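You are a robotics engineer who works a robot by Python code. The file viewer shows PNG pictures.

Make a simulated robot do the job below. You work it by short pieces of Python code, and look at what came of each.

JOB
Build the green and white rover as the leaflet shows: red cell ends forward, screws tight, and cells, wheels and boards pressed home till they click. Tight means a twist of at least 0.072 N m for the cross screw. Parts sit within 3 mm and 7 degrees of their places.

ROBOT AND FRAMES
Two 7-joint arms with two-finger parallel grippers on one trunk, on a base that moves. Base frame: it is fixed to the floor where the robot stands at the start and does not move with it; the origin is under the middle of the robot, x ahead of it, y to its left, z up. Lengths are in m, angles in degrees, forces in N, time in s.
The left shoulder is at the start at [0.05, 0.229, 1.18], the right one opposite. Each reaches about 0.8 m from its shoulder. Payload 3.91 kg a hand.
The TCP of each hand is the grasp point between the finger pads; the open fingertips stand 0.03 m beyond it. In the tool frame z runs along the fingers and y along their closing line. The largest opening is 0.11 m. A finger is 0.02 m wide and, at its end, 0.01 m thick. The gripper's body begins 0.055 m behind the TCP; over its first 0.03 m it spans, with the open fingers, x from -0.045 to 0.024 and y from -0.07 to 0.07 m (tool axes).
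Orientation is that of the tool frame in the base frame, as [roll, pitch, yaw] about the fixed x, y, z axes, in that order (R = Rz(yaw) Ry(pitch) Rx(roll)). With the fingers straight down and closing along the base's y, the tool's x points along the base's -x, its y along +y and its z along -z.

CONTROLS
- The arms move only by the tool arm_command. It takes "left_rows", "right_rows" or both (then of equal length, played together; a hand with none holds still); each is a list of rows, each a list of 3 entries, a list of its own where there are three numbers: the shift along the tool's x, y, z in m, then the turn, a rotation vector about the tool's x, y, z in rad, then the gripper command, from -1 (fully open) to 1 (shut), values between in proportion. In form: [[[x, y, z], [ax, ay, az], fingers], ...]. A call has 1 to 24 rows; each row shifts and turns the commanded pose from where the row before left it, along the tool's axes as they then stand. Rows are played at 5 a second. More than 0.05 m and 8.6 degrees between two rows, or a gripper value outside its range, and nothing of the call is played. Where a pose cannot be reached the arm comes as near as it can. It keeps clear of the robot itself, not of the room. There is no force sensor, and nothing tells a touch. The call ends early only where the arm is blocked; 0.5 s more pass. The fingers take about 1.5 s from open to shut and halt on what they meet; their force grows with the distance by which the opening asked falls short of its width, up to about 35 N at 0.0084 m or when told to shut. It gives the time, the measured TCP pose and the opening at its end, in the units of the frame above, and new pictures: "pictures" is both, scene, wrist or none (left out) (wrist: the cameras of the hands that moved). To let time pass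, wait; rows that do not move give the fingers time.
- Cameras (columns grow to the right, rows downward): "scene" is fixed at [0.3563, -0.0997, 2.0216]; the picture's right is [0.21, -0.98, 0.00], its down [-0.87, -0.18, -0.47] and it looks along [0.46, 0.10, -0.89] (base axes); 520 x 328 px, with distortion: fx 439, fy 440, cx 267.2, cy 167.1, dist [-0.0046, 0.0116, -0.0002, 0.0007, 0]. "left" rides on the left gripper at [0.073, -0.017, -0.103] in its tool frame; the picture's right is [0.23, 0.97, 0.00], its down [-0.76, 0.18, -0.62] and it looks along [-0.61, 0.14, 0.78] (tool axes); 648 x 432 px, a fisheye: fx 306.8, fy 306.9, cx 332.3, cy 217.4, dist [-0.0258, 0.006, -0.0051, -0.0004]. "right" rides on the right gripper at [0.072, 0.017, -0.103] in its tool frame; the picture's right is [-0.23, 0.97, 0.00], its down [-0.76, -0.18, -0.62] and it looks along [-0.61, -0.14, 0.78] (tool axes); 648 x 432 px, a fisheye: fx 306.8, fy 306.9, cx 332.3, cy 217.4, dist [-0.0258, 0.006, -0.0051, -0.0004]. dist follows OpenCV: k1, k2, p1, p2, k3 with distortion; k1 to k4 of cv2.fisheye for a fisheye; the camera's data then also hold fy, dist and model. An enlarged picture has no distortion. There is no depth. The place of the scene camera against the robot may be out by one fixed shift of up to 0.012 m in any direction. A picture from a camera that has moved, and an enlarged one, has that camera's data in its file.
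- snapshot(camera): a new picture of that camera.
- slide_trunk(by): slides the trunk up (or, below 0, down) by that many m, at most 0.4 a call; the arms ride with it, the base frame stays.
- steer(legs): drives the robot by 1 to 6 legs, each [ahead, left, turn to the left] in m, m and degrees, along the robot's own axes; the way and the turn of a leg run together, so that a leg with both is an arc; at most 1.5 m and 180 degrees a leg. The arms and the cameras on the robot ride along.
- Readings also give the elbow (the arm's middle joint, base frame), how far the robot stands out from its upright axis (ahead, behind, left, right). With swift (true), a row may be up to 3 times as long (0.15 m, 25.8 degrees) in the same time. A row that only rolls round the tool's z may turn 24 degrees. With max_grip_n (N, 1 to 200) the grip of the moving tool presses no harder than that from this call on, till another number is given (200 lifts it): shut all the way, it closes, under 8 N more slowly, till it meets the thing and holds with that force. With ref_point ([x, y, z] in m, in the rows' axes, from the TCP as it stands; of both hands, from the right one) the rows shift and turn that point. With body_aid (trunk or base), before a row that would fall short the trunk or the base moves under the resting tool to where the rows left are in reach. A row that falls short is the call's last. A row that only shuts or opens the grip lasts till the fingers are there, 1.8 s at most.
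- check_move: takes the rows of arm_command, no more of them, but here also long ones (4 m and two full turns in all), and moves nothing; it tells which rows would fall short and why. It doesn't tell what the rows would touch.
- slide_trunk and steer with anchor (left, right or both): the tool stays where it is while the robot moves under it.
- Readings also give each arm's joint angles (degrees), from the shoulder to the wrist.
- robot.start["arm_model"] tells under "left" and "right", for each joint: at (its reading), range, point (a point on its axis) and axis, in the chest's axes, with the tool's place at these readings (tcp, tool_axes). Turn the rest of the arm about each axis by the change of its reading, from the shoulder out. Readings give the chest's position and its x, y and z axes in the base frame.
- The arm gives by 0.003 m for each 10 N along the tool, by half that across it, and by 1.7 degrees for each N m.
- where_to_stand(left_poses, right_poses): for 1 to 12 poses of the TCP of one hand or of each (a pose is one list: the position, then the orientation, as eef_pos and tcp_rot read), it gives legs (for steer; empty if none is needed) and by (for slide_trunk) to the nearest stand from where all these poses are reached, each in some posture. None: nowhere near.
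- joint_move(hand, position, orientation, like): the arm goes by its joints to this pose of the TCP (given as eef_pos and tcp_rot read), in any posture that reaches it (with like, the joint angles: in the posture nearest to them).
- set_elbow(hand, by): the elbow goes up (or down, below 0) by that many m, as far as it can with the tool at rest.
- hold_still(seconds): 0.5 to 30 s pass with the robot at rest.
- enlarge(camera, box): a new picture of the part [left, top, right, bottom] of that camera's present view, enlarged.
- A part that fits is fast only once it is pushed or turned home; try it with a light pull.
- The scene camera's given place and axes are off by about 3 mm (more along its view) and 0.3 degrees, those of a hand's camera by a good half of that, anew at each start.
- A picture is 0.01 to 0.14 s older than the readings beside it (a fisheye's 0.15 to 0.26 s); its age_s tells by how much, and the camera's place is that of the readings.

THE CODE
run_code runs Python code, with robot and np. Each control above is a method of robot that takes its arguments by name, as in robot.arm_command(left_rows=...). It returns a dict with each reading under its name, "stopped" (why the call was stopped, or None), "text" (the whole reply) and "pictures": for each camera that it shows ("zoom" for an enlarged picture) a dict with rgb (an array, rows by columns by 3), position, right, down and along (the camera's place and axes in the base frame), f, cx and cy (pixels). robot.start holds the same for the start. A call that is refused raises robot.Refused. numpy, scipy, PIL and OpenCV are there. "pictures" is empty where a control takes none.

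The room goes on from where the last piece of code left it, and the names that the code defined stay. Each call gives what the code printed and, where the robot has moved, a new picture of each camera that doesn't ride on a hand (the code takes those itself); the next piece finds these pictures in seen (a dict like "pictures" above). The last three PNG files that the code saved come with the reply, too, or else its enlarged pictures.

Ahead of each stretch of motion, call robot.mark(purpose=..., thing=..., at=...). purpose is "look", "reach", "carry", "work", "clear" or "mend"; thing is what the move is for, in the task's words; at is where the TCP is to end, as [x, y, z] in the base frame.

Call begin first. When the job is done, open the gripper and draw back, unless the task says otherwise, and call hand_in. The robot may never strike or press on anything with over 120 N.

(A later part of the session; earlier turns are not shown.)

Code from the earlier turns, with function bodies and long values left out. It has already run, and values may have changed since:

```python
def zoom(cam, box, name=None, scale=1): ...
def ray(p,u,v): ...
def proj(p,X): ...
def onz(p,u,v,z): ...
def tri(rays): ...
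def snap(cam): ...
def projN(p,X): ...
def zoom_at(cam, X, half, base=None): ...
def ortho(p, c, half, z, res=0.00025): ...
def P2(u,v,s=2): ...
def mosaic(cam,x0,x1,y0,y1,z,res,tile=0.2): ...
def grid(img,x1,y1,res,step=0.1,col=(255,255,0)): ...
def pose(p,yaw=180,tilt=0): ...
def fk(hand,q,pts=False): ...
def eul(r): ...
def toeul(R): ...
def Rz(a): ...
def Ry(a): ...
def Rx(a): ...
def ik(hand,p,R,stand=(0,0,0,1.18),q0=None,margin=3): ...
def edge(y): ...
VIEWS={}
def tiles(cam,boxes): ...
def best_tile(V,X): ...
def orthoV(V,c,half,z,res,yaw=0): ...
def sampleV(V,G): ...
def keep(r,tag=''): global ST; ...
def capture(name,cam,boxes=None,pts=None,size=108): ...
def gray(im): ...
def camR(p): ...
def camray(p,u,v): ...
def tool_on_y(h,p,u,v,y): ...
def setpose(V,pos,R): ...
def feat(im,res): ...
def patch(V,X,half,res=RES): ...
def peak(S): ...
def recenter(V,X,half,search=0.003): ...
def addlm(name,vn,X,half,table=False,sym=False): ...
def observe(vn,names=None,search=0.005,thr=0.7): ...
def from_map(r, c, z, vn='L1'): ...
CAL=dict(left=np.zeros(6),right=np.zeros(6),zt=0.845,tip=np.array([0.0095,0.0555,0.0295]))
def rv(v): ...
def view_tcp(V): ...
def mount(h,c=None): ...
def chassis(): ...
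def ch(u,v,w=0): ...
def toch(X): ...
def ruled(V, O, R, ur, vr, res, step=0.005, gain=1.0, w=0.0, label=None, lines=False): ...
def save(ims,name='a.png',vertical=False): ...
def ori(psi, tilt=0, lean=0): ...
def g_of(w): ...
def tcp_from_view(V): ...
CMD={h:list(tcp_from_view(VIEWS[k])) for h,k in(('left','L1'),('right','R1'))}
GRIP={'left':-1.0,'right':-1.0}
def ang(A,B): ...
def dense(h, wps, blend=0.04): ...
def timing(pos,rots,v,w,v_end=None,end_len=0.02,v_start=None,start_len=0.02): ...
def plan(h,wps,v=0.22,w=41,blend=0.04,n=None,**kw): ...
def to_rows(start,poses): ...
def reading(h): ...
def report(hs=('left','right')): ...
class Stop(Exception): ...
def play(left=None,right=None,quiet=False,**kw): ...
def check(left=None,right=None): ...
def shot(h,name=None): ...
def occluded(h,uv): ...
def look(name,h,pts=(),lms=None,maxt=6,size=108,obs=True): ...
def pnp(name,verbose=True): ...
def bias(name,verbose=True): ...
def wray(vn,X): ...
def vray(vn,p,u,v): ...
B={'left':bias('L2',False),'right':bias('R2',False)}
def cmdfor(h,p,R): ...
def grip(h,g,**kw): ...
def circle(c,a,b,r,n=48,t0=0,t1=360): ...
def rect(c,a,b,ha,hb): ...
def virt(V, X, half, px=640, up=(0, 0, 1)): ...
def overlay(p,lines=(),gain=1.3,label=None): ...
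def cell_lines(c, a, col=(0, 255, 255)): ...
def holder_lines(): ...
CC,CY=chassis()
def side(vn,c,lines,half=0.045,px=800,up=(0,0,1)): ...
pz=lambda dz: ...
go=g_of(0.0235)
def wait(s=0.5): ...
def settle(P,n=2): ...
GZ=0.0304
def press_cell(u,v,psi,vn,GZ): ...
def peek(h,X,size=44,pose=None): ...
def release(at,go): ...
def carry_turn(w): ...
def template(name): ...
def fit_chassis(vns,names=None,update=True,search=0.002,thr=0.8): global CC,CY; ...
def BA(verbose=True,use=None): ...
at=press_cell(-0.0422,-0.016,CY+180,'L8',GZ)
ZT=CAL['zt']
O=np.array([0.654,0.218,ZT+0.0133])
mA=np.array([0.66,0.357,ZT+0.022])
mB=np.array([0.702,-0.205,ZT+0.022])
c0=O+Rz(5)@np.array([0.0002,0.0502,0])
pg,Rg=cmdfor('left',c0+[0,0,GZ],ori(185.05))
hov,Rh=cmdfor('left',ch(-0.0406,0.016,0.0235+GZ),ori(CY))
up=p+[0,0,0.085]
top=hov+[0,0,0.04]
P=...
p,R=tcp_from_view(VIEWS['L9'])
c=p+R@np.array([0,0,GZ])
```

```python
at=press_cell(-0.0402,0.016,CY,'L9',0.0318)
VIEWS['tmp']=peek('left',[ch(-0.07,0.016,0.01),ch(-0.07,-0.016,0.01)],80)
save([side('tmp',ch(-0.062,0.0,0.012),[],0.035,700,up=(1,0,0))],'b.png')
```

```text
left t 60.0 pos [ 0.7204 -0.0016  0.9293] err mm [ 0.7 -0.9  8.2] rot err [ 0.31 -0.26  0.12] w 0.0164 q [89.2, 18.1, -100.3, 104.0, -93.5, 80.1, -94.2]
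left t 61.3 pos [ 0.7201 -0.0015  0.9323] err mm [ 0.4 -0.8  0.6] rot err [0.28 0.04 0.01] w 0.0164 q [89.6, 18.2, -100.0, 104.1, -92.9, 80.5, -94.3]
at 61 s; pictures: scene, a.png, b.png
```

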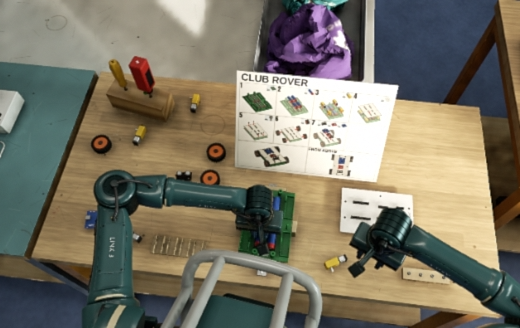

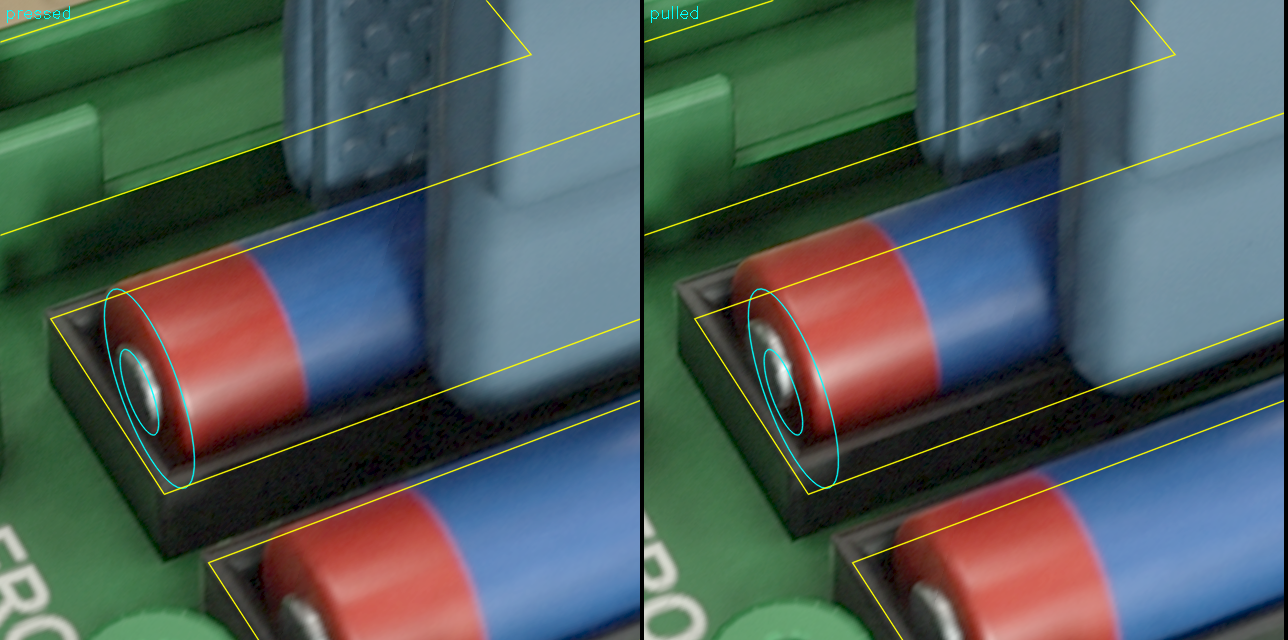

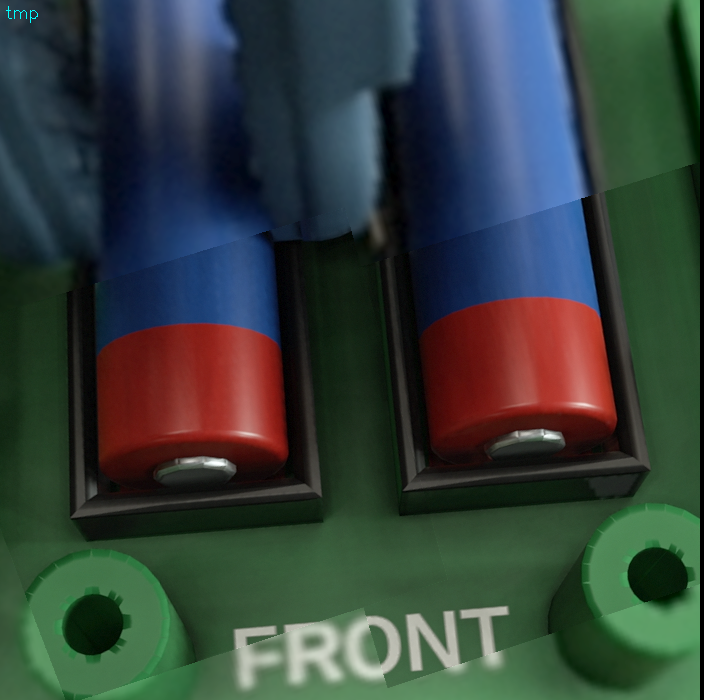

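```python
MH=0.0217
def motor_frame(top_origin,yaw,u_gear_end,v):
    R=Rz(yaw); c=np.array(top_origin)+R@np.array([u_gear_end-0.03025,v,0]); c[2]=ZT+MH/2
    return c,R
MA=motor_frame(mA,73,0.024,-0.0017); MB=motor_frame(mB,124,0.0265,0.0032); print(MA[0],MB[0])
def box_lines(c,R,lo,hi,col=(0,255,255)):
    out=[]
    P=lambda a,b,d: c+R@np.array([a,b,d])
    for z in (lo[2],hi[2]): out.append((np.array([P(lo[0],lo[1],z),P(hi[0],lo[1],z),P(hi[0],hi[1],z),P(lo[0],hi[1],z),P(lo[0],lo[1],z)]),col))
    for x in (lo[0],hi[0]):
        for y in (lo[1],hi[1]): out.append((np.array([P(x,y,lo[2]),P(x,y,hi[2])]),col))
    return out
def motor_lines(c,R):
    g,s,n=R.T
    return box_lines(c,R,(-0.00575,-0.009,-MH/2),(0.03025,0.009,MH/2))+[(circle(c+g*0.01825+s*d,g,n,0.0027),(255,0,255)) for d in(0.009,0.021)]+[(rect(c-g*0.03025,s,n,0.008,0.010),(0,255,0))]
release(at,go)
D1=0.0085
tgt=MA[0]+MA[1]@np.array([0.0035,0,MH/2-D1+0.030])
B['left']=(np.array([0.0,0.0002,0.0008]),np.eye(3))
pg,Rg=cmdfor('left',tgt,ori(73))
p=CMD['left'][0]
P=settle(plan('left',[(p+[0,0,0.02],),(p+[0,0.01,0.05],),(pg+[0,0,0.07],Rg,g_of(0.03)),(pg,)],v_start=0.08,v_end=0.06,start_len=0.01,end_len=0.015,blend=[0.01,0.03,0.05]),1)
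robot.mark(purpose='reach',thing='motor',at=pg.tolist())
play(P)
grip('left',1.0,max_grip_n=25)
look('L10','left',[MA[0]],lms=['k1','k2','k3','ctl','sc1','sc2','drv','k4'],maxt=3); pnp('L10')
p,R=tcp_from_view(VIEWS['L10']); print('motor in hand',R.T@(MA[0]-p))
save([side('L10',MA[0],motor_lines(*MA),0.04,700,up=MA[1][:,0])])
```

```text
[0.6598 0.3505 0.8603] [ 0.7014 -0.2099  0.8603]
left t 66.1 pos [0.6636 0.3547 0.8922] err mm [2.8 1.  0.4] rot err [-0.13  0.25 -0.2 ] w 0.0297 q [87.6, 79.2, -106.6, 115.0, -98.4, 73.2, -75.4]
left t 67.3 pos [0.6638 0.3549 0.8923] err mm [3.  1.2 0.5] rot err [-0.16  0.15 -0.2 ] w 0.0182 q [87.6, 79.3, -106.5, 115.0, -98.4, 73.2, -75.4]
L10 seen {'k2': (0.98, [1.7, 0.3]), 'drv': (0.93, [2.0, 0.6])}
L10 n 2 dn [-1.52 -0.27 -0.36] [ 0.    0.01 -0.02] err {'k2': 0.09, 'drv': 0.05}
L10 tcp [0.6625 0.3546 0.8917] bias mm [ 1.64  0.89 -0.07] deg [-0.14  0.18 -0.19]
motor in hand [0.0045 0.0013 0.0315]
at 67 s; pictures: scene, a.png
```

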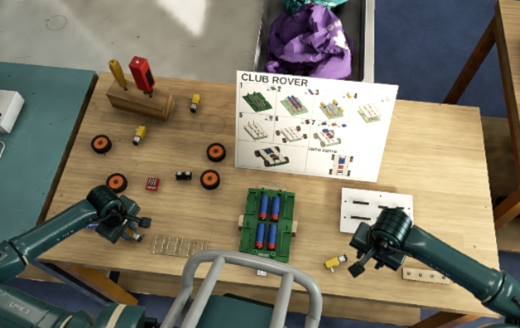

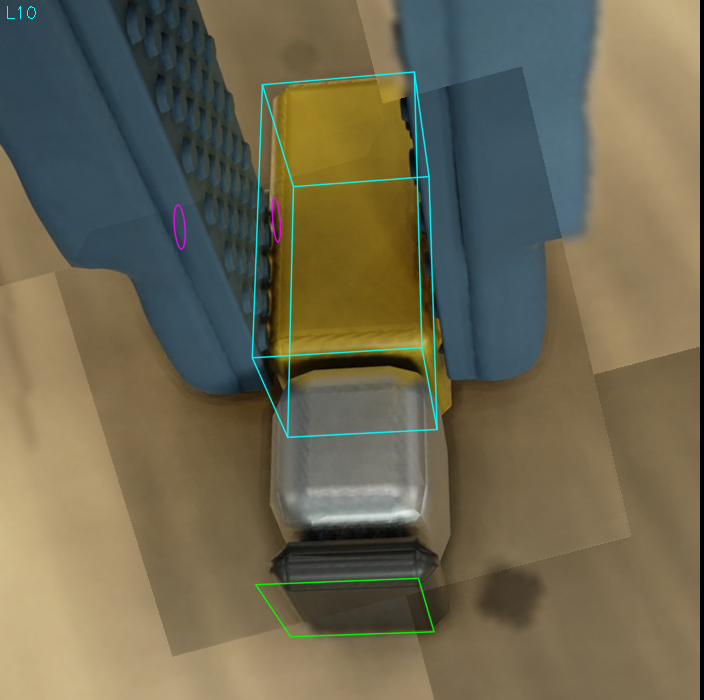

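```python
def frame(g,n): g=np.array(g,float); n=np.array(n,float); return np.array([g,np.cross(n,g),n]).T
FLIP=np.diag([-1.,1,-1])
inL=np.array([0.0045,0,0.0315])
H=np.array([0.70,-0.018,1.06]); Rm=frame(Rz(5)[:,0],Rz(5)[:,1])
RL=Rm@FLIP; pL=H-RL@inL
RR=np.array([-Rm[:,0],-Rm[:,1],Rm[:,2]]).T; inR=np.array([-0.0035,0,0.03135]); pR=H-RR@inR
def stand(): return (ST['chest position'][0],ST['chest position'][1],ST['robot x, y, heading'][2],ST['chest position'][2])
print(ik('left',pL,RL,stand(),ST['left_joint angles'])); print(ik('right',pR,RR,stand(),ST['right_joint angles']))
p=CMD['left'][0]
PL=plan('left',[(p+[0,0,0.04],),(pL,RL)],v_start=0.08,start_len=0.01,blend=0.04)
pRw=pR-RR[:,2]*0.025
PR=plan('right',[(pRw,RR,g_of(0.03))],n=len(PL))
print(len(PL),len(PR)); print(check(PL,PR+[(pR,RR,0.)])['text'])
```

```text
(array([  29.6013,   44.4643,  -40.8831,  118.7218,  -54.0934,   41.8214, -155.5354]), np.float64(0.00013121421433993786), np.float64(0.00011616308805722291))
(array([  28.7063,   45.7967,  -40.9948,  120.6005,  -53.9263,   40.5643, -155.6442]), np.float64(0.0001208333585225093), np.float64(7.07408696976458e-05))
17 17
every row is in reach
at 67 s; pictures: scene
```

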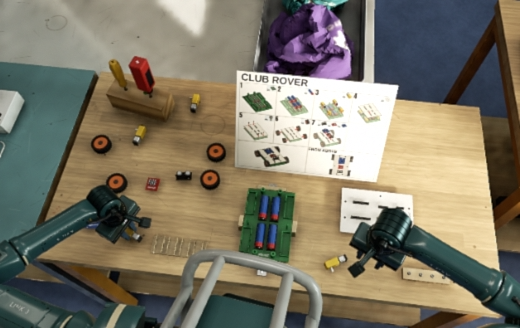

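```python
robot.mark(purpose='carry',thing='motor',at=pL.tolist())
r=play(settle(PL),PR)
print(ST['left_elbow'],ST['right_elbow'])
def held(h,V,c_in,R_in=FLIP):
    p,R=tcp_from_view(V); return p+R@np.array(c_in),R@R_in
VIEWS['hl']=peek('left',[H],108); VIEWS['hr']=peek('right',[H],108)
c,Rc=held('left',VIEWS['hl'],inL); print('motor by left reading',c)
p,R=tcp_from_view(VIEWS['hr']); print('in right frame',R.T@(c-p))
def finger_lines(V,w,col=(255,255,0)):
    p,R=tcp_from_view(V); return [(np.array([p+R@np.array([a,s*w/2,b]) for a,b in((0.0097,0.01),(0.0097,0.0298),(-0.0097,0.0298),(-0.0097,0.01))]),col) for s in(1,-1)]
save([side('hl',c,motor_lines(c,Rc)+finger_lines(VIEWS['hr'],0.031),0.04,700,up=Rc[:,0]),side('hr',c,motor_lines(c,Rc)+finger_lines(VIEWS['hl'],0.0195),0.04,700,up=Rc[:,0])])
```

```text
left t 71.2 pos [0.7005 0.0144 1.062 ] err mm [-1.2  0.6  2. ] rot err [0.1  0.01 0.  ] w 0.0182 q [45.9, 52.9, -61.1, 118.9, -33.5, 32.2, -171.0]
right t 71.2 pos [ 0.7017 -0.0744  1.0601] err mm [0.3 0.  0.1] rot err [-0.11  0.09  0.2 ] w 0.0308 q [38.9, 56.7, -53.8, 120.3, -33.3, 36.5, -171.7]
[0.4898, 0.4333, 1.0463] [0.5477, -0.5132, 1.0429]
motor by left reading [ 0.7001 -0.0177  1.0618]
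in right frame [-0.0036  0.0026  0.0565]
at 71 s; pictures: scene, a.png
```

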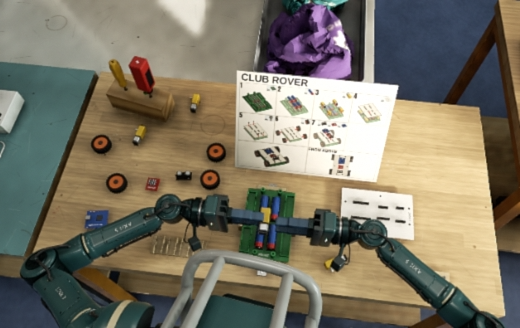

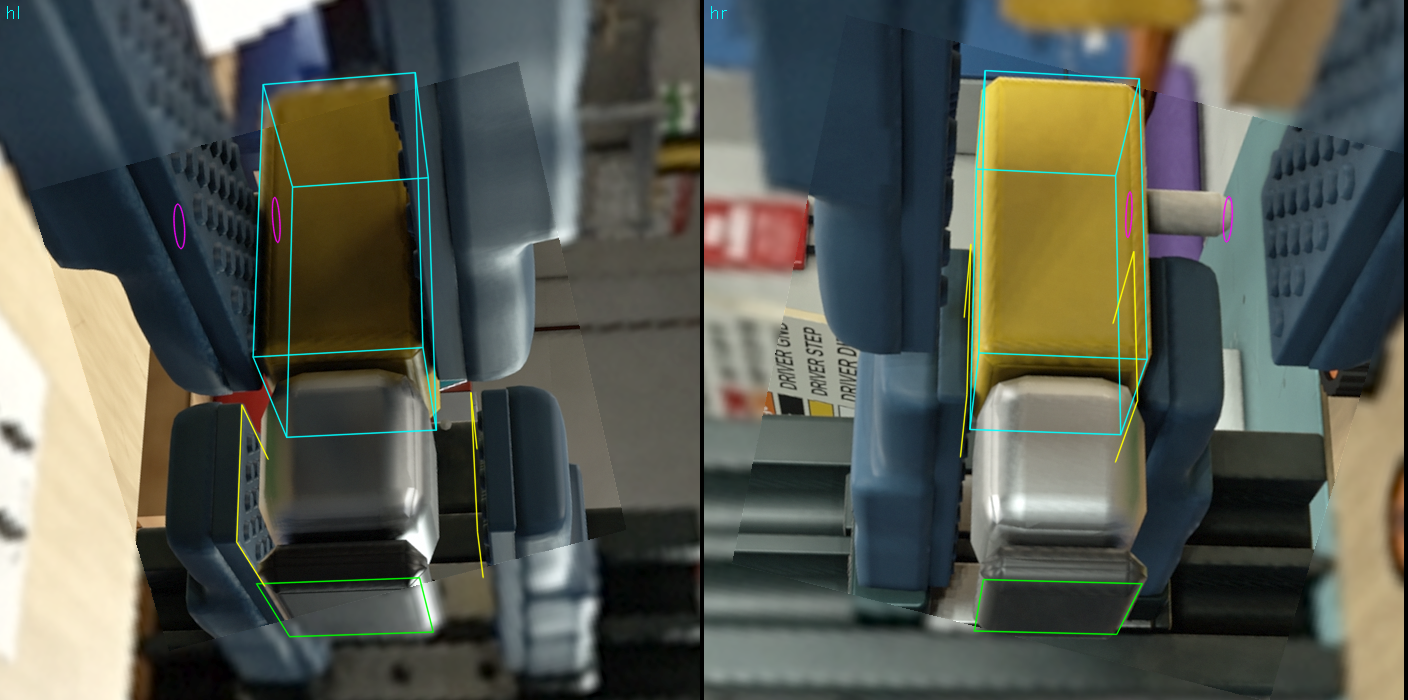

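```python
p,R=CMD['right']; q=p+R@np.array([0,0.0022,0.025])
robot.mark(purpose='reach',thing='motor',at=q.tolist())
play(right=settle(plan('right',[(p+R@np.array([0,0.0022,0.012]),),(q,)],v=0.04,blend=0.005),1))
grip('right',1.0,max_grip_n=25)
pl0,Rl0=CMD['left']
robot.mark(purpose='clear',thing='motor',at=(pl0-Rl0[:,2]*0.09).tolist())
grip('left',g_of(0.03))
VIEWS['hr']=peek('right',[H],108)
c,Rc=held('right',VIEWS['hr'],inR)
save([side('hr',c,motor_lines(c,Rc@np.diag([1,-1.,-1])),0.04,700,up=Rc[:,0])])
```

```text
right t 72.6 pos [ 0.6993 -0.0495  1.0624] err mm [0.1 0.  0.2] rot err [-0.29 -0.13  0.4 ] w 0.0308 q [36.2, 50.7, -50.1, 120.7, -44.6, 35.7, -162.2]
right t 73.9 pos [ 0.6994 -0.0496  1.0625] err mm [ 0.2 -0.1  0.3] rot err [-0.3  -0.03  0.4 ] w 0.0176 q [36.3, 50.7, -50.1, 120.7, -44.6, 35.7, -162.1]
left t 74.5 pos [0.7025 0.0137 1.0603] err mm [ 0.8 -0.1  0.3] rot err [ 0.09  0.11 -0.  ] w 0.0301 q [45.6, 52.8, -61.1, 118.7, -33.4, 32.3, -171.4]
at 75 s; pictures: scene, a.png
```

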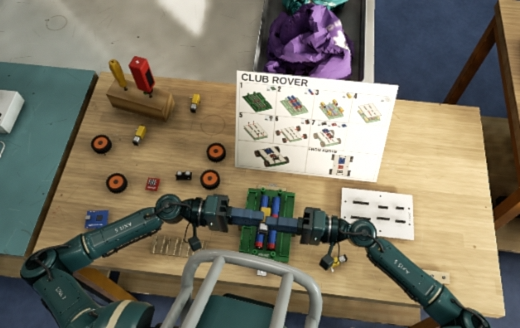

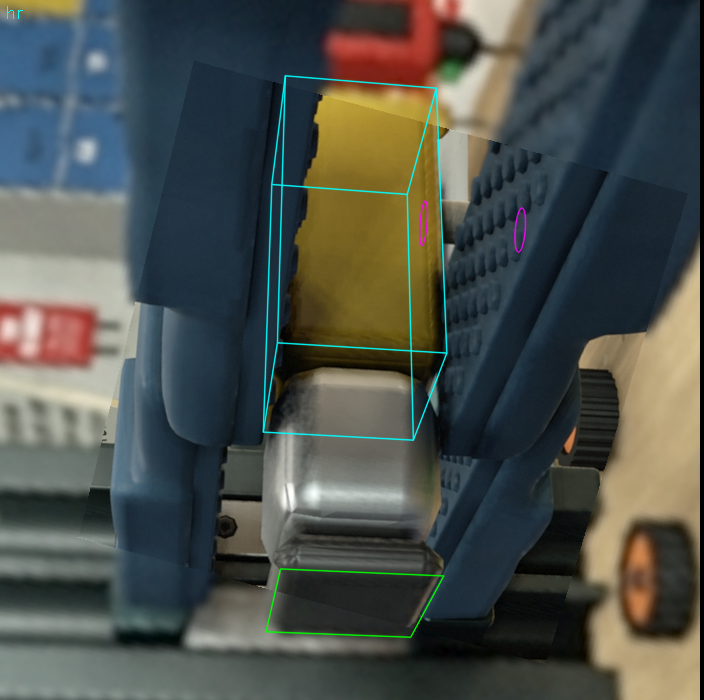

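```python
def tcp_for_motor(c,R_tool,c_in): return np.array(c)-R_tool@np.array(c_in)
Rp=ori(CY); hov=tcp_for_motor(ch(0.0536,-0.0536,0.034),Rp,inR)
p,R=CMD['right']
PR=settle(plan('right',[(p-R[:,2]*0.02,),(hov+[0,0,0.04],Rp),(hov,)],v_end=0.08,end_len=0.01,blend=[0.01,0.03]))
PL=plan('left',[(pl0-Rl0[:,2]*0.10+[0.015,0,0],)],v=0.12)
print(check(PL,PR)['text'])
robot.mark(purpose='carry',thing='motor',at=hov.tolist())
play(PL,PR)
look('R10','right',[ch(0.025,-0.054,0.02),ch(0.089,-0.024,0.022),ch(0.089,0.024,0.022)],maxt=3); pnp('R10')
fit_chassis(['R10'],['pRL','pRR','pFL','pFR','front'])
c,Rc=held('right',VIEWS['R10'],inR); print('motor in chassis',toch(c),toeul(Rz(CY).T@Rc))
save([side('R10',ch(0.04,-0.05,0.015),motor_lines(c,Rc@np.diag([1,-1.,-1]))+holder_lines(),0.04,760,up=(1,0,0)),VIEWS['R10']['base']['rgb']])
```

```text
every row is in reach
left t 78.0 pos [0.7077 0.1134 1.0612] err mm [-0.3  0.   1.2] rot err [-0.01  0.1  -0.1 ] w 0.0301 q [25.7, 57.7, -33.2, 112.9, -33.9, 53.5, -170.1]
right t 78.0 pos [ 0.8159 -0.0613  0.9533] err mm [ 0.5  0.9 -0.2] rot err [-0.11  0.09  0.19] w 0.0176 q [83.9, 21.4, -88.1, 88.5, -95.8, 89.6, -112.7]
R10 seen {'d1': (0.98, [0.2, 0.1]), 'd2': (0.98, [0.3, -0.1]), 'd3': (0.97, [0.4, 0.2]), 'd4': (0.98, [0.6, -0.1]), 'w2': (0.81, [-0.4, -0.4])}
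R10 n 5 dn [-0.25  0.11  0.18] [ 0.02 -0.01 -0.05] err {'d1': 0.06, 'd2': 0.1, 'd3': 0.12, 'd4': 0.12, 'w2': 0.03}
R10 tcp [ 0.8154 -0.0615  0.9542] bias mm [0.01 0.65 0.68] deg [-0.07  0.01  0.06]
chassis marks {'R10pRL': (0.97, [-1.23, 0.41])}
chassis [ 0.7597 -0.0128  0.8882] 4.906
motor in chassis [ 0.0549 -0.0534  0.0347] [-0.0664  0.0183  0.0578]
at 78 s; pictures: scene, a.png
```

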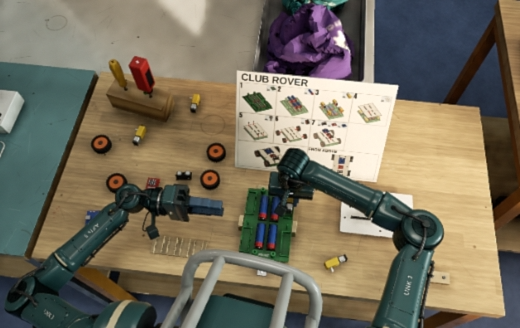

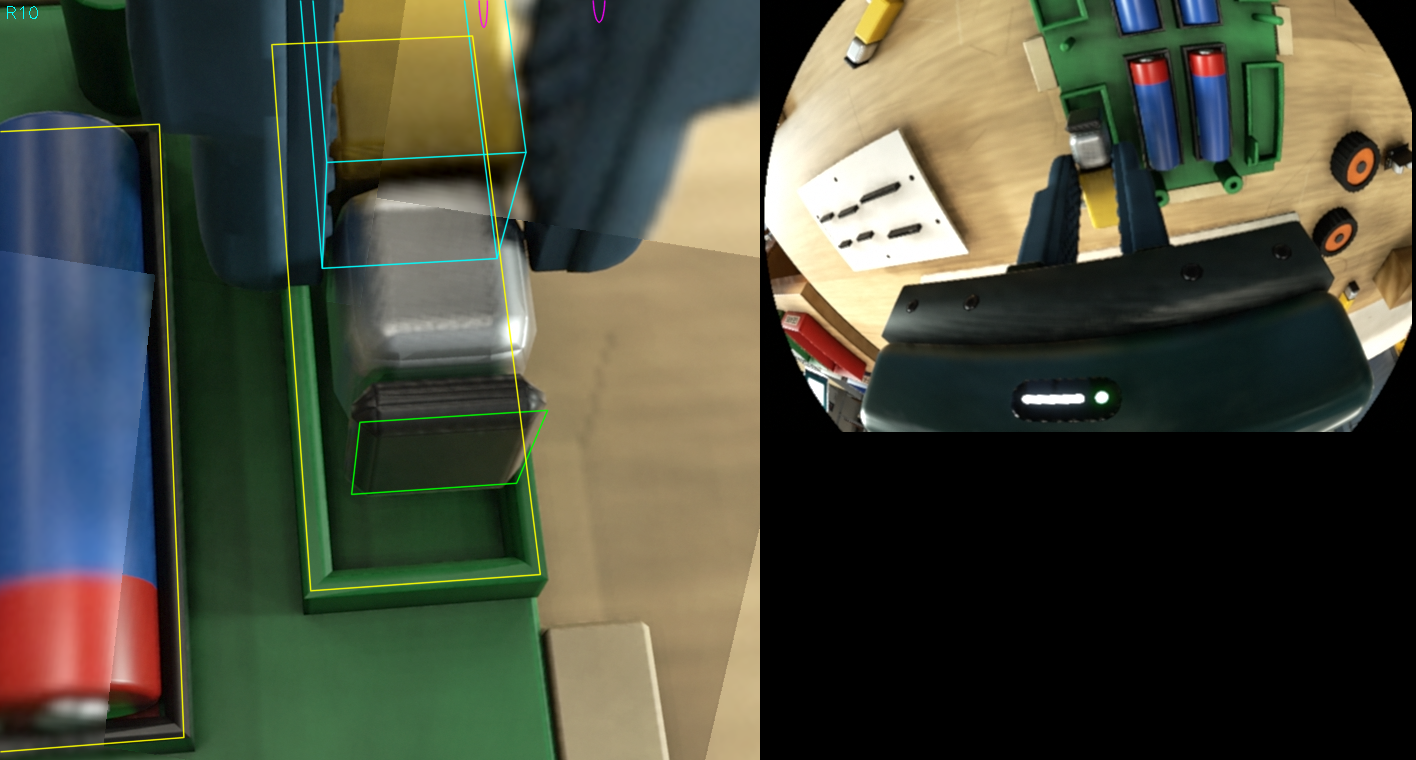

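```python
def seat_motor(h,vn,u,v,psi,c_in):
    B[h]=bias(vn,False)
    at=lambda w: cmdfor(h,tcp_for_motor(ch(u,v,w),ori(psi),c_in),ori(psi))
    robot.mark(purpose='carry',thing='motor',at=at(MH/2)[0].tolist())
    play(**{h:settle(plan(h,[at(0.027),at(MH/2-0.0008)],v=0.035,blend=0.004))})
    return at
at=seat_motor('right','R10',0.0536,-0.0536,CY,inR)
look('R11','right',[ch(0.025,-0.054,0.015),ch(0.089,0.024,0.022)],maxt=2); pnp('R11')
c,Rc=held('right',VIEWS['R11'],inR); print('motor in chassis',toch(c),toeul(Rz(CY).T@Rc))
save([side('R11',ch(0.04,-0.05,0.015),motor_lines(ch(0.0536,-0.0536,MH/2),Rz(CY)@np.diag([1,-1.,-1]))+holder_lines(),0.03,640,up=(1,0,0))])
```

```text
right t 79.5 pos [ 0.8146 -0.062   0.9316] err mm [0.4 0.5 2.7] rot err [-0.18  0.1   0.25] w 0.0176 q [81.7, 21.3, -89.5, 88.0, -97.6, 87.4, -112.9]
R11 seen {'d2': (0.99, [1.5, -0.5]), 'd3': (0.99, [1.7, -0.4]), 'd4': (0.98, [1.6, -0.7]), 'w2': (0.76, [1.3, 0.3])}
R11 n 4 dn [-1.2   0.1  -0.28] [ 0.01 -0.   -0.05] err {'d2': 0.07, 'd3': 0.07, 'd4': 0.07, 'w2': 0.02}
R11 tcp [ 0.8142 -0.0617  0.931 ] bias mm [0.01 0.85 2.1 ] deg [-0.14  0.11  0.13]
motor in chassis [ 0.0536 -0.0534  0.0115] [-0.0682  0.0988  0.0742]
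at 80 s; pictures: scene, a.png
```

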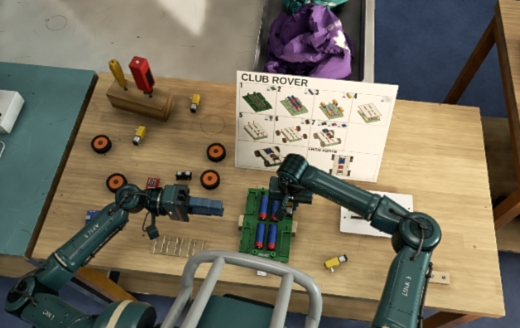

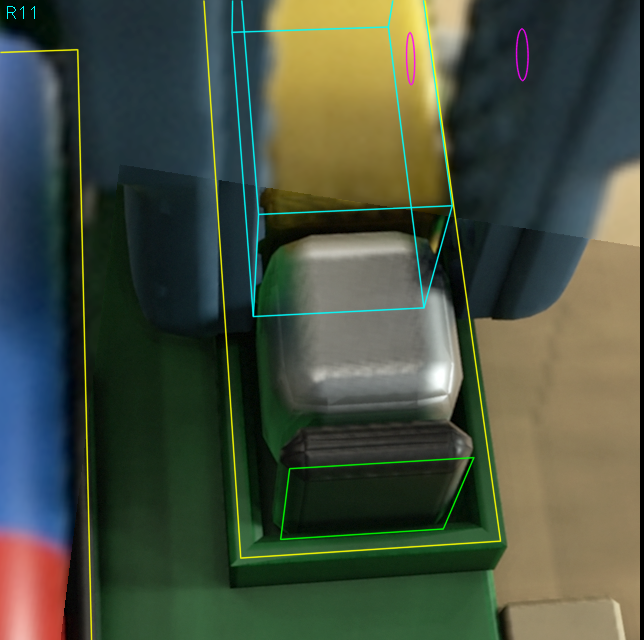

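```python
gm=g_of(0.027)
p=CMD['right'][0]
robot.mark(purpose='clear',thing='motor',at=(p+[0,0,0.05]).tolist())
grip('right',gm,quiet=True)
tgt=MB[0]+MB[1]@np.array([0.003,0,MH/2-D1+0.030])
B['right']=(np.array([0.0,0.0005,0.0005]),np.eye(3))
pg,Rg=cmdfor('right',tgt,ori(-56))
robot.mark(purpose='reach',thing='motor',at=pg.tolist())
play(right=settle(plan('right',[(p+[0,0,0.022],),(p+[-0.01,-0.015,0.05],),(pg+[0,0,0.07],Rg,g_of(0.03)),(pg,)],v_start=0.08,v_end=0.06,start_len=0.01,end_len=0.015,blend=[0.01,0.03,0.05]),1))
grip('right',1.0)
look('R12','right',[MB[0]],lms=['d1','d2','d3','d4','d6','k1'],maxt=2); pnp('R12')
p,R=tcp_from_view(VIEWS['R12']); inR=R.T@(MB[0]-p); print('motor in hand',inR); inR[1]=0
RIN=np.diag([1.,-1,-1])
c,Rc=held('right',VIEWS['R12'],inR,RIN)
save([side('R12',c,motor_lines(c,Rc),0.04,640,up=-Rc[:,0])])
```

```text
right t 83.5 pos [ 0.6991 -0.2067  0.8918] err mm [-0.7  1.2 -0.3] rot err [ 0.19 -0.11  0.1 ] w 0.0302 q [73.8, 53.8, -91.8, 124.9, -106.5, 83.2, -46.7]
right t 84.5 pos [ 0.699  -0.2067  0.8918] err mm [-0.8  1.2 -0.3] rot err [ 0.19 -0.11  0.1 ] w 0.0181 q [73.8, 53.8, -91.8, 124.9, -106.5, 83.2, -46.7]
R12 seen {}
R12 n 0 dn [0. 0. 0.] [0. 0. 0.] err {}
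R12 tcp [ 0.6995 -0.2064  0.8921] bias mm [-0.29  1.54  0.03] deg [ 0.14 -0.1   0.08]
motor in hand [-0.0041 -0.0004  0.0319]
at 85 s; pictures: scene, a.png
```

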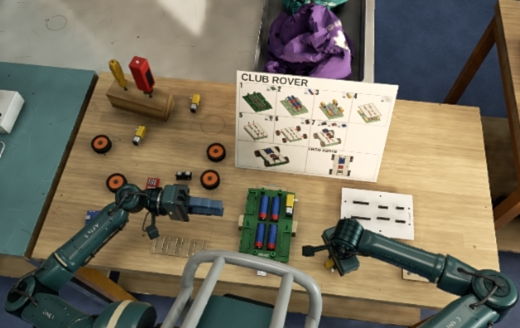

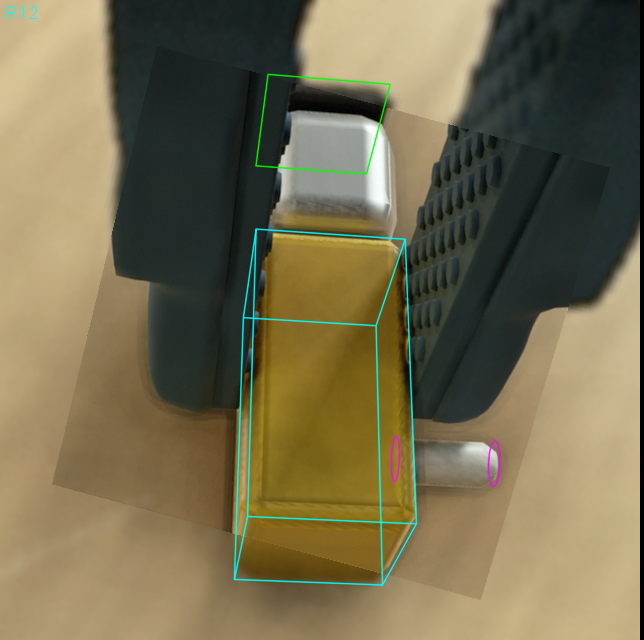

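```python
inR=np.array([-0.0036,0,0.0319])
pR=H-RR@inR
inL=np.array([0.0035,0,0.03135]); pL=H-RL@inL
p=CMD['right'][0]
PR=settle(plan('right',[(p+[0,0,0.05],),(pR,RR)],v_start=0.08,start_len=0.01,blend=0.04))
PL=plan('left',[(pL-RL[:,2]*0.025,RL)],n=8)
PL=[(CMD['left'][0],CMD['left'][1],GRIP['left'])]*(len(PR)-2-len(PL))+PL
print(check(PL,PR)['text'])
robot.mark(purpose='carry',thing='motor',at=pR.tolist())
play(PL,PR)
VIEWS['hl']=peek('left',[H+[-0.015,0,0],H+[0.02,0,0]],90); VIEWS['hr']=peek('right',[H+[-0.015,0,0]],108)
c,Rc=held('right',VIEWS['hr'],inR,RIN)
p,R=tcp_from_view(VIEWS['hl']); print('in left frame',R.T@(c-p))
save([side('hl',c,motor_lines(c,Rc)+finger_lines(VIEWS['hr'],0.0195),0.04,700,up=-Rc[:,0]),side('hr',c,motor_lines(c,Rc)+finger_lines(VIEWS['hl'],0.031),0.04,700,up=-Rc[:,0])])
```

```text
every row is in reach
left t 88.6 pos [0.699  0.0372 1.0603] err mm [ 0.4 -1.2  0.3] rot err [-0.01  0.1  -0.  ] w 0.0301 q [26.7, 47.2, -36.3, 118.8, -50.6, 45.2, -157.6]
right t 88.6 pos [ 0.6987 -0.0497  1.0608] err mm [-0.5  0.4  0.8] rot err [0.08 0.21 0.2 ] w 0.0181 q [36.9, 51.0, -51.1, 120.6, -43.2, 35.2, -163.3]
in left frame [ 0.0034 -0.0008  0.0558]
at 89 s; pictures: scene, a.png
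```

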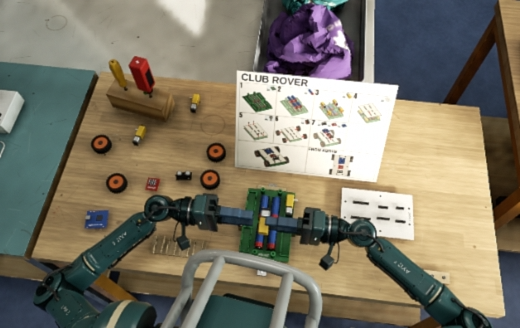

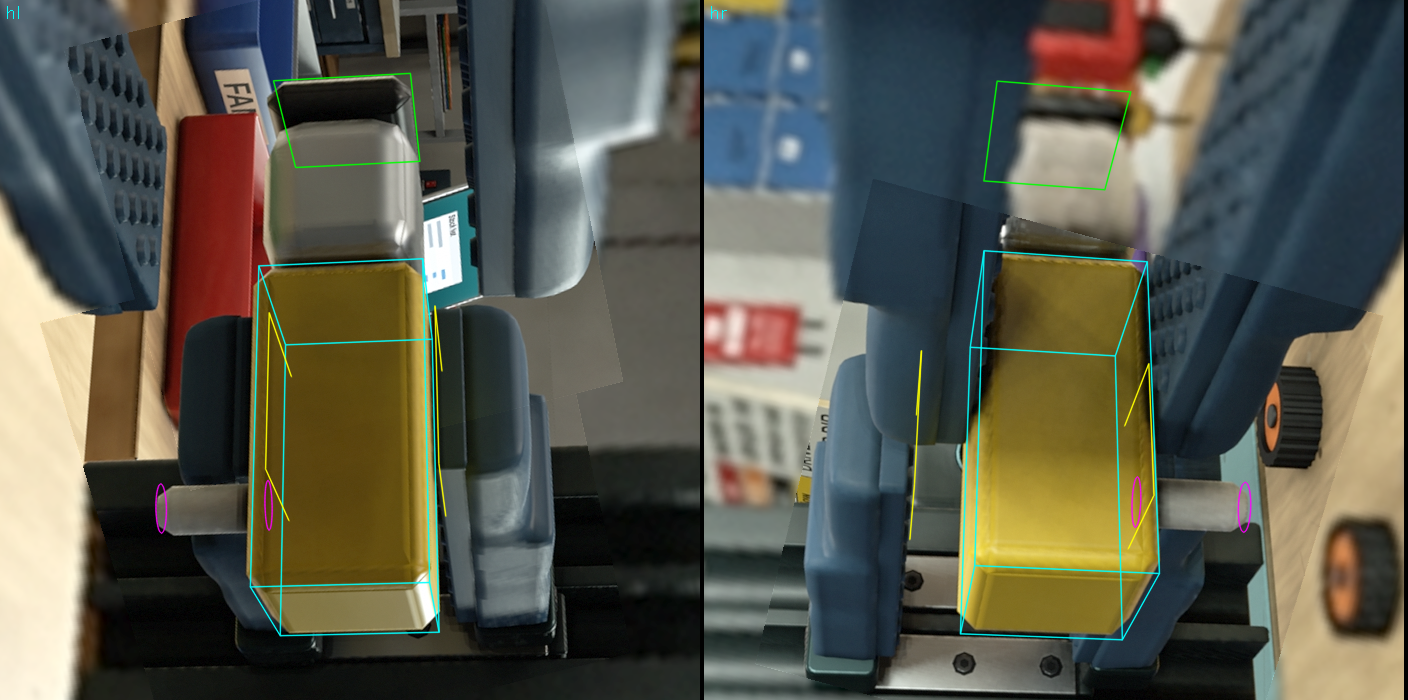

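```python
p,R=CMD['left']; q=p+R@np.array([0,-0.0008,0.0245])
robot.mark(purpose='reach',thing='motor',at=q.tolist())
play(left=settle(plan('left',[(p+R@np.array([0,-0.0008,0.012]),),(q,)],v=0.04,blend=0.005),1))
grip('left',1.0,max_grip_n=25)
pr0,Rr0=CMD['right']
robot.mark(purpose='clear',thing='motor',at=(pr0-Rr0[:,2]*0.05).tolist())
grip('right',g_of(0.03))
Rp=ori(CY); hov=tcp_for_motor(ch(-0.0536,0.0536,0.034),Rp,inL)
p,R=CMD['left']
PL=settle(plan('left',[(p-R[:,2]*0.02,),(hov+[0,0,0.04],Rp),(hov,)],v_end=0.08,end_len=0.01,blend=[0.01,0.03]))
PR=plan('right',[(pr0-Rr0[:,2]*0.05,),([0.69,-0.21,1.07],ori(5))],blend=0.03)
print(check(PL,PR)['text'])
robot.mark(purpose='carry',thing='motor',at=hov.tolist())
play(PL,PR)
look('L13','left',[ch(-0.08,0.054,0.02),ch(-0.089,0.01,0.012),ch(-0.089,-0.024,0.022)],maxt=3); pnp('L13')
look('R13','right',[ch(-0.089,0.0,0.012),ch(0.089,0.0,0.022),ch(-0.05,0.05,0.03)],maxt=4); pnp('R13')
fit_chassis(['L13'],['pFL','pFR','front']); fit_chassis(['R13'],['pFL','pFR','front','pRL','pRR'],update=False)
c,Rc=held('left',VIEWS['L13'],inL,np.eye(3)); print('motor in chassis',toch(c),toeul(Rz(CY).T@Rc))
save([side('L13',ch(-0.066,0.05,0.02),motor_lines(c,Rc)+holder_lines(),0.04,700,up=(1,0,0)),side('R13',c,motor_lines(c,Rc)+holder_lines(),0.05,700)])
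```

```text
left t 89.9 pos [0.6984 0.0147 1.0622] err mm [-2.3  0.7  1.4] rot err [-0.01  0.1  -0.1 ] w 0.0301 q [29.5, 44.1, -40.2, 119.1, -54.9, 42.2, -154.3]
left t 91.2 pos [0.6984 0.0146 1.0621] err mm [-2.3  0.6  1.3] rot err [ 0.09  0.11 -0.1 ] w 0.018 q [29.5, 44.1, -40.2, 119.1, -54.9, 42.2, -154.3]
right t 91.8 pos [ 0.6988 -0.0499  1.0608] err mm [-0.4  0.2  0.8] rot err [0.07 0.31 0.2 ] w 0.03 q [37.0, 51.1, -51.1, 120.6, -43.2, 35.1, -163.3]
every row is in reach
left t 95.3 pos [0.7045 0.0364 0.9545] err mm [-0.7  0.1  1. ] rot err [ 0.28  0.22 -0.01] w 0.018 q [77.0, 25.8, -82.4, 111.4, -100.0, 96.2, -96.1]
right t 95.3 pos [ 0.6906 -0.2103  1.0724] err mm [ 0.6 -0.3  2.4] rot err [ 0.29  0.13 -0.1 ] w 0.03 q [85.5, 52.7, -67.1, 127.4, -80.0, 106.8, -104.0]
L13 seen {'k1': (1.0, [-0.2, 0.4]), 'k2': (0.99, [-0.5, 1.7]), 'k3': (1.0, [-0.6, 2.3]), 'sc1': (0.97, [-0.1, 1.6]), 'd1': (0.99, [1.6, -1.1]), 'd2': (0.99, [1.4, -1.3]), 'd3': (0.99, [2.1, -1.7])}
L13 n 7 dn [ 0.2  -0.11 -1.14] [ 0.01  0.01 -0.07] err {'k1': 0.02, 'k2': 0.13, 'k3': 0.05, 'sc1': 0.02, 'd1': 0.03, 'd2': 0.07, 'd3': 0.04}
L13 tcp [0.7056 0.0364 0.9534] bias mm [ 0.4   0.03 -0.12] deg [ 0.27  0.31 -0.08]
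R13 seen {'k1': (1.0, [-0.3, 0.9]), 'd1': (0.98, [0.2, -0.3]), 'd2': (0.95, [0.1, -0.4]), 'd5': (0.96, [0.4, -0.6]), 'd6': (0.95, [0.3, -0.6])}
R13 n 5 dn [ 0.2   0.32 -0.58] [-0.   -0.01 -0.01] err {'k1': 0.53, 'd1': 0.07, 'd2': 0.1, 'd5': 0.07, 'd6': 0.07}
R13 tcp [ 0.6915 -0.2093  1.0709] bias mm [1.45 0.73 0.95] deg [ 0.21  0.15 -0.15]
chassis marks {'L13pFL': (0.98, [0.61, -0.73]), 'L13pFR': (0.99, [0.86, -0.52]), 'L13front': (0.99, [0.69, -0.66])}
chassis [ 0.7604 -0.0133  0.8882] 4.956
chassis marks {'R13pFL': (0.97, [0.0, 0.06]), 'R13pFR': (0.98, [0.15, 0.11]), 'R13front': (0.84, [-0.06, 0.29]), 'R13pRL': (0.95, [-0.23, 0.84]), 'R13pRR': (0.96, [-0.11, 0.82])}
motor in chassis [-0.054   0.0544  0.0339] [179.7013  -0.2829 179.8663]
at 95 s; pictures: scene, a.png
```

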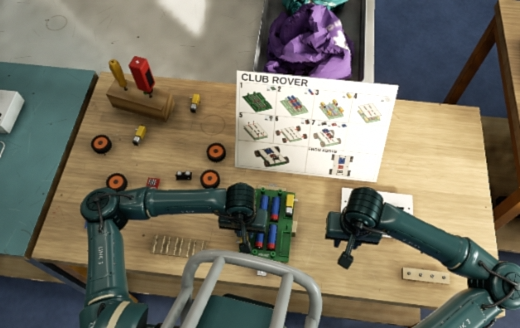

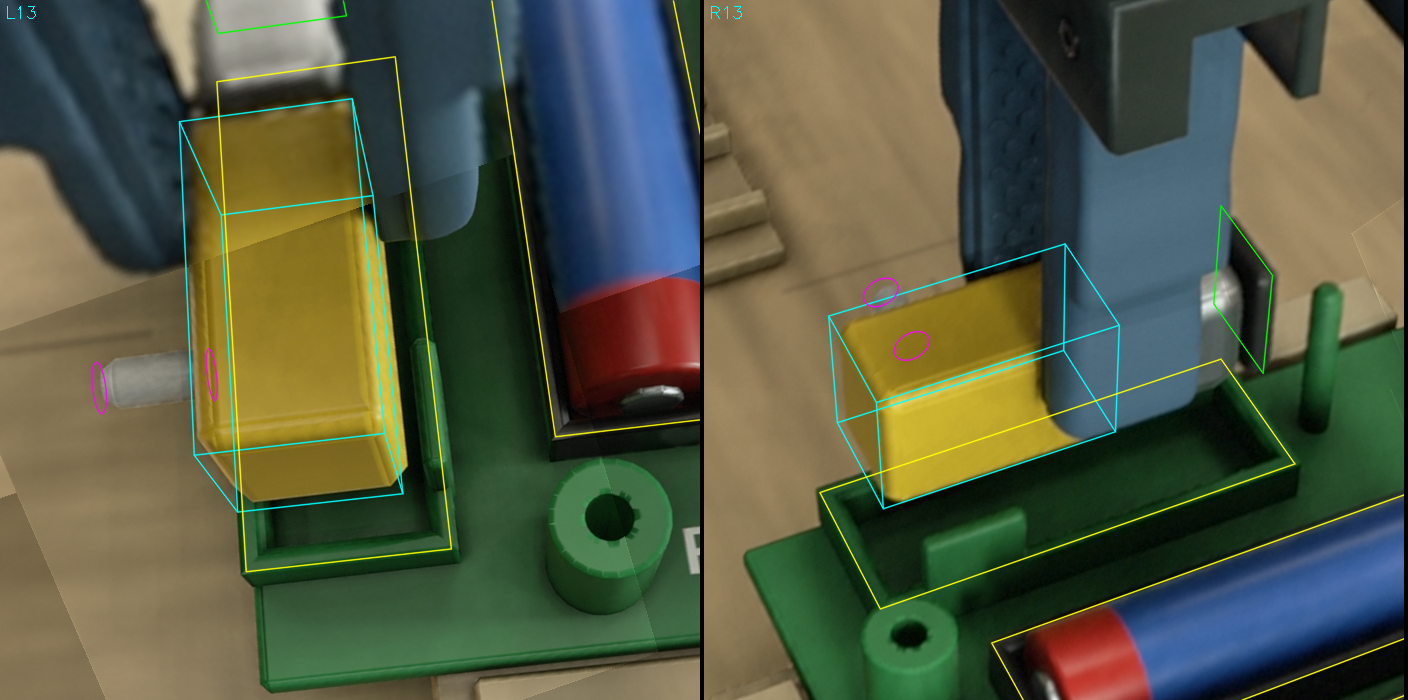

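```python
at=seat_motor('left','L13',-0.0536,0.0536,CY,np.array([0.0028,-0.0003,0.0313]))
VIEWS['tmp']=peek('right',ch(-0.06,0.05,0.012),60,'R13')
save([side('tmp',ch(-0.06,0.05,0.012),motor_lines(ch(-0.0536,0.0536,MH/2),Rz(CY+180)@np.diag([1,-1.,-1])),0.05,600)])
mC=np.array([0.965,0.44,ZT+0.022]); mD=np.array([1.12,0.30,ZT+0.022])
save([ruled(VIEWS['S0'],mC,Rz(-2),(-0.05,0.04),(-0.025,0.03),0.00015,0.01,1.2,0.0,'C'),ruled(VIEWS['S0'],mD,Rz(3),(-0.05,0.04),(-0.025,0.03),0.00015,0.01,1.2,0.0,'D')],'b.png')
dv=np.array([1.09,0.45,1.0])
VIEWS['tmp2']=peek('left',[dv+[0,0,-0.05],dv+[0,0,0.05]],70); VIEWS['tmp3']=peek('right',[dv+[0,0,-0.05],dv+[0,0,0.05]],60)
save([side(k,dv,[],0.17,520) for k in('S0','R1','tmp3')],'c.png')
```

```text
left t 96.8 pos [0.7039 0.0353 0.9321] err mm [-0.9 -0.7  2.4] rot err [ 0.   -0.02 -0.14] w 0.018 q [74.8, 26.3, -84.3, 111.4, -103.3, 93.6, -96.4]
at 97 s; pictures: scene, a.png, b.png, c.png
```

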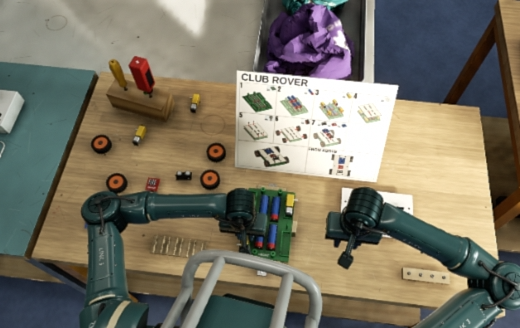

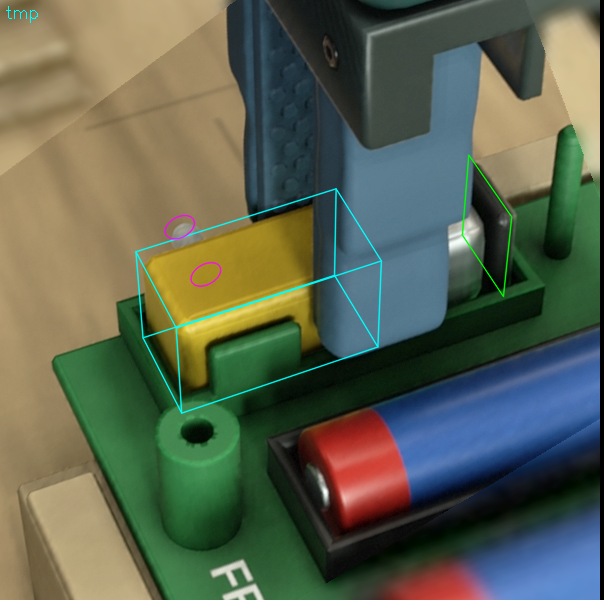

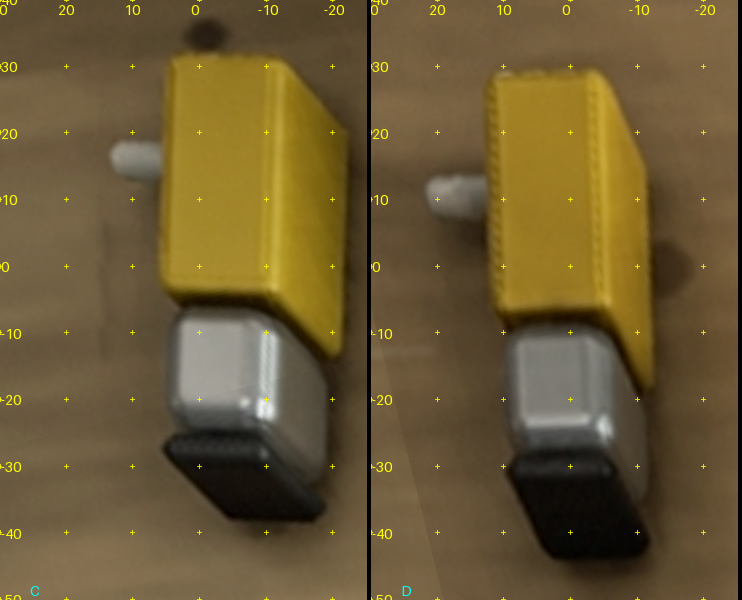

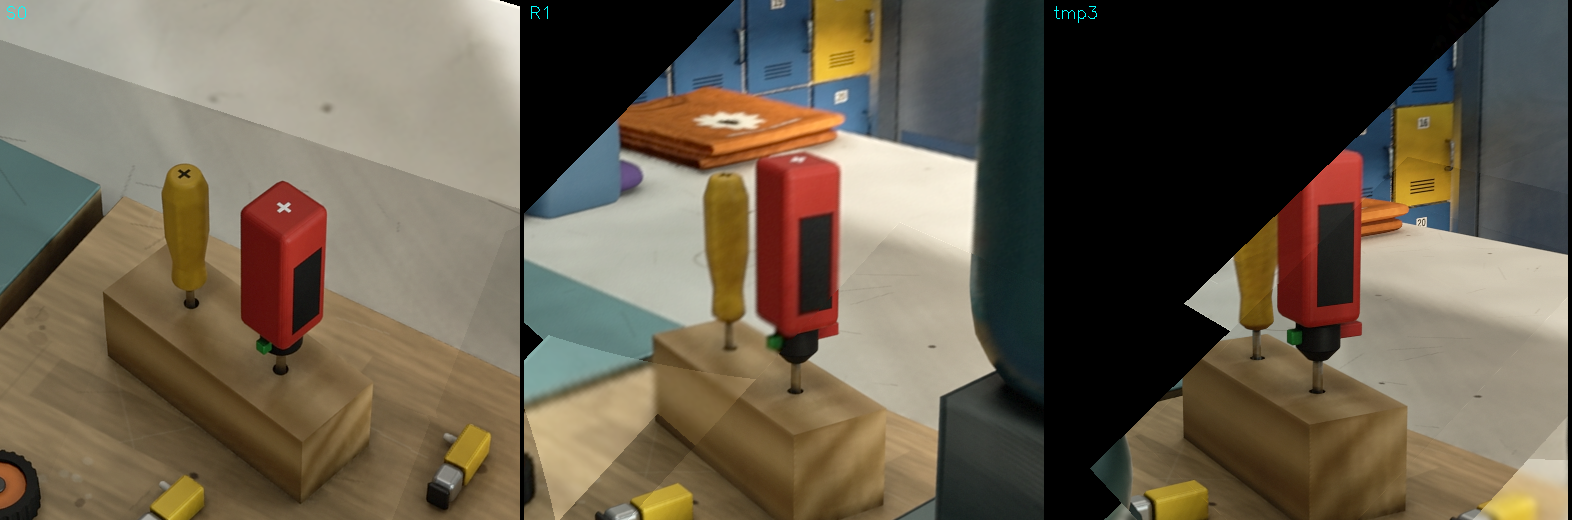

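```python
def vpt(vn,X,half,px,u,v,up=(0,0,1)):
    p=virt(VIEWS[vn],X,half,px,up); return ray(p,u,v)
def T3(*a): 
    X,e=tri(list(a)); return X,np.round(np.array(e)*1000,1)
f=lambda vn,u,v: vpt(vn,dv,0.17,520,u,v)
print('red hole',T3(f('S0',281,369),f('R1',795-524,391),f('tmp3',1318-1048,391)))
print('yel hole',T3(f('S0',191,303),f('R1',729-524,348),f('tmp3',1257-1048,358)))
print('red top',T3(f('S0',284,208),f('R1',798-524,159)))
print('yel top',T3(f('S0',184,173),f('R1',725-524,175)))
print('block corners',T3(f('S0',302,441),f('R1',795-524,434),f('tmp3',1310-1048,423)),T3(f('S0',373,383),f('R1',885-524,409),f('tmp3',1407-1048,406)),T3(f('S0',104,292),f('R1',653-524,333)))
X=T3(f('S0',281,369),f('R1',795-524,391),f('tmp3',1318-1048,391))[0]+[0,0,0.04]
VIEWS['tmp3']=peek('right',X,30,'R13')
save([side('tmp3',X,[],0.045,700),side('S0',X,[],0.045,700)])
```

```text
red hole (array([1.0776, 0.4224, 0.9194]), array([0.2, 0.4, 0.6]))
yel hole (array([1.0877, 0.5076, 0.9191]), array([0. , 0.3, 0.3]))
red top (array([1.0792, 0.4229, 1.075 ]), array([0.1, 0.1]))
yel top (array([1.0887, 0.5105, 1.0446]), array([0.2, 0.2]))
block corners (array([1.0371, 0.3749, 0.92  ]), array([0.6, 0.5, 0.4])) (array([1.1047, 0.3659, 0.9195]), array([0.1, 0.5, 0.6])) (array([1.0588, 0.5614, 0.9205]), array([0.3, 0.3]))
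at 97 s; pictures: a.png
```

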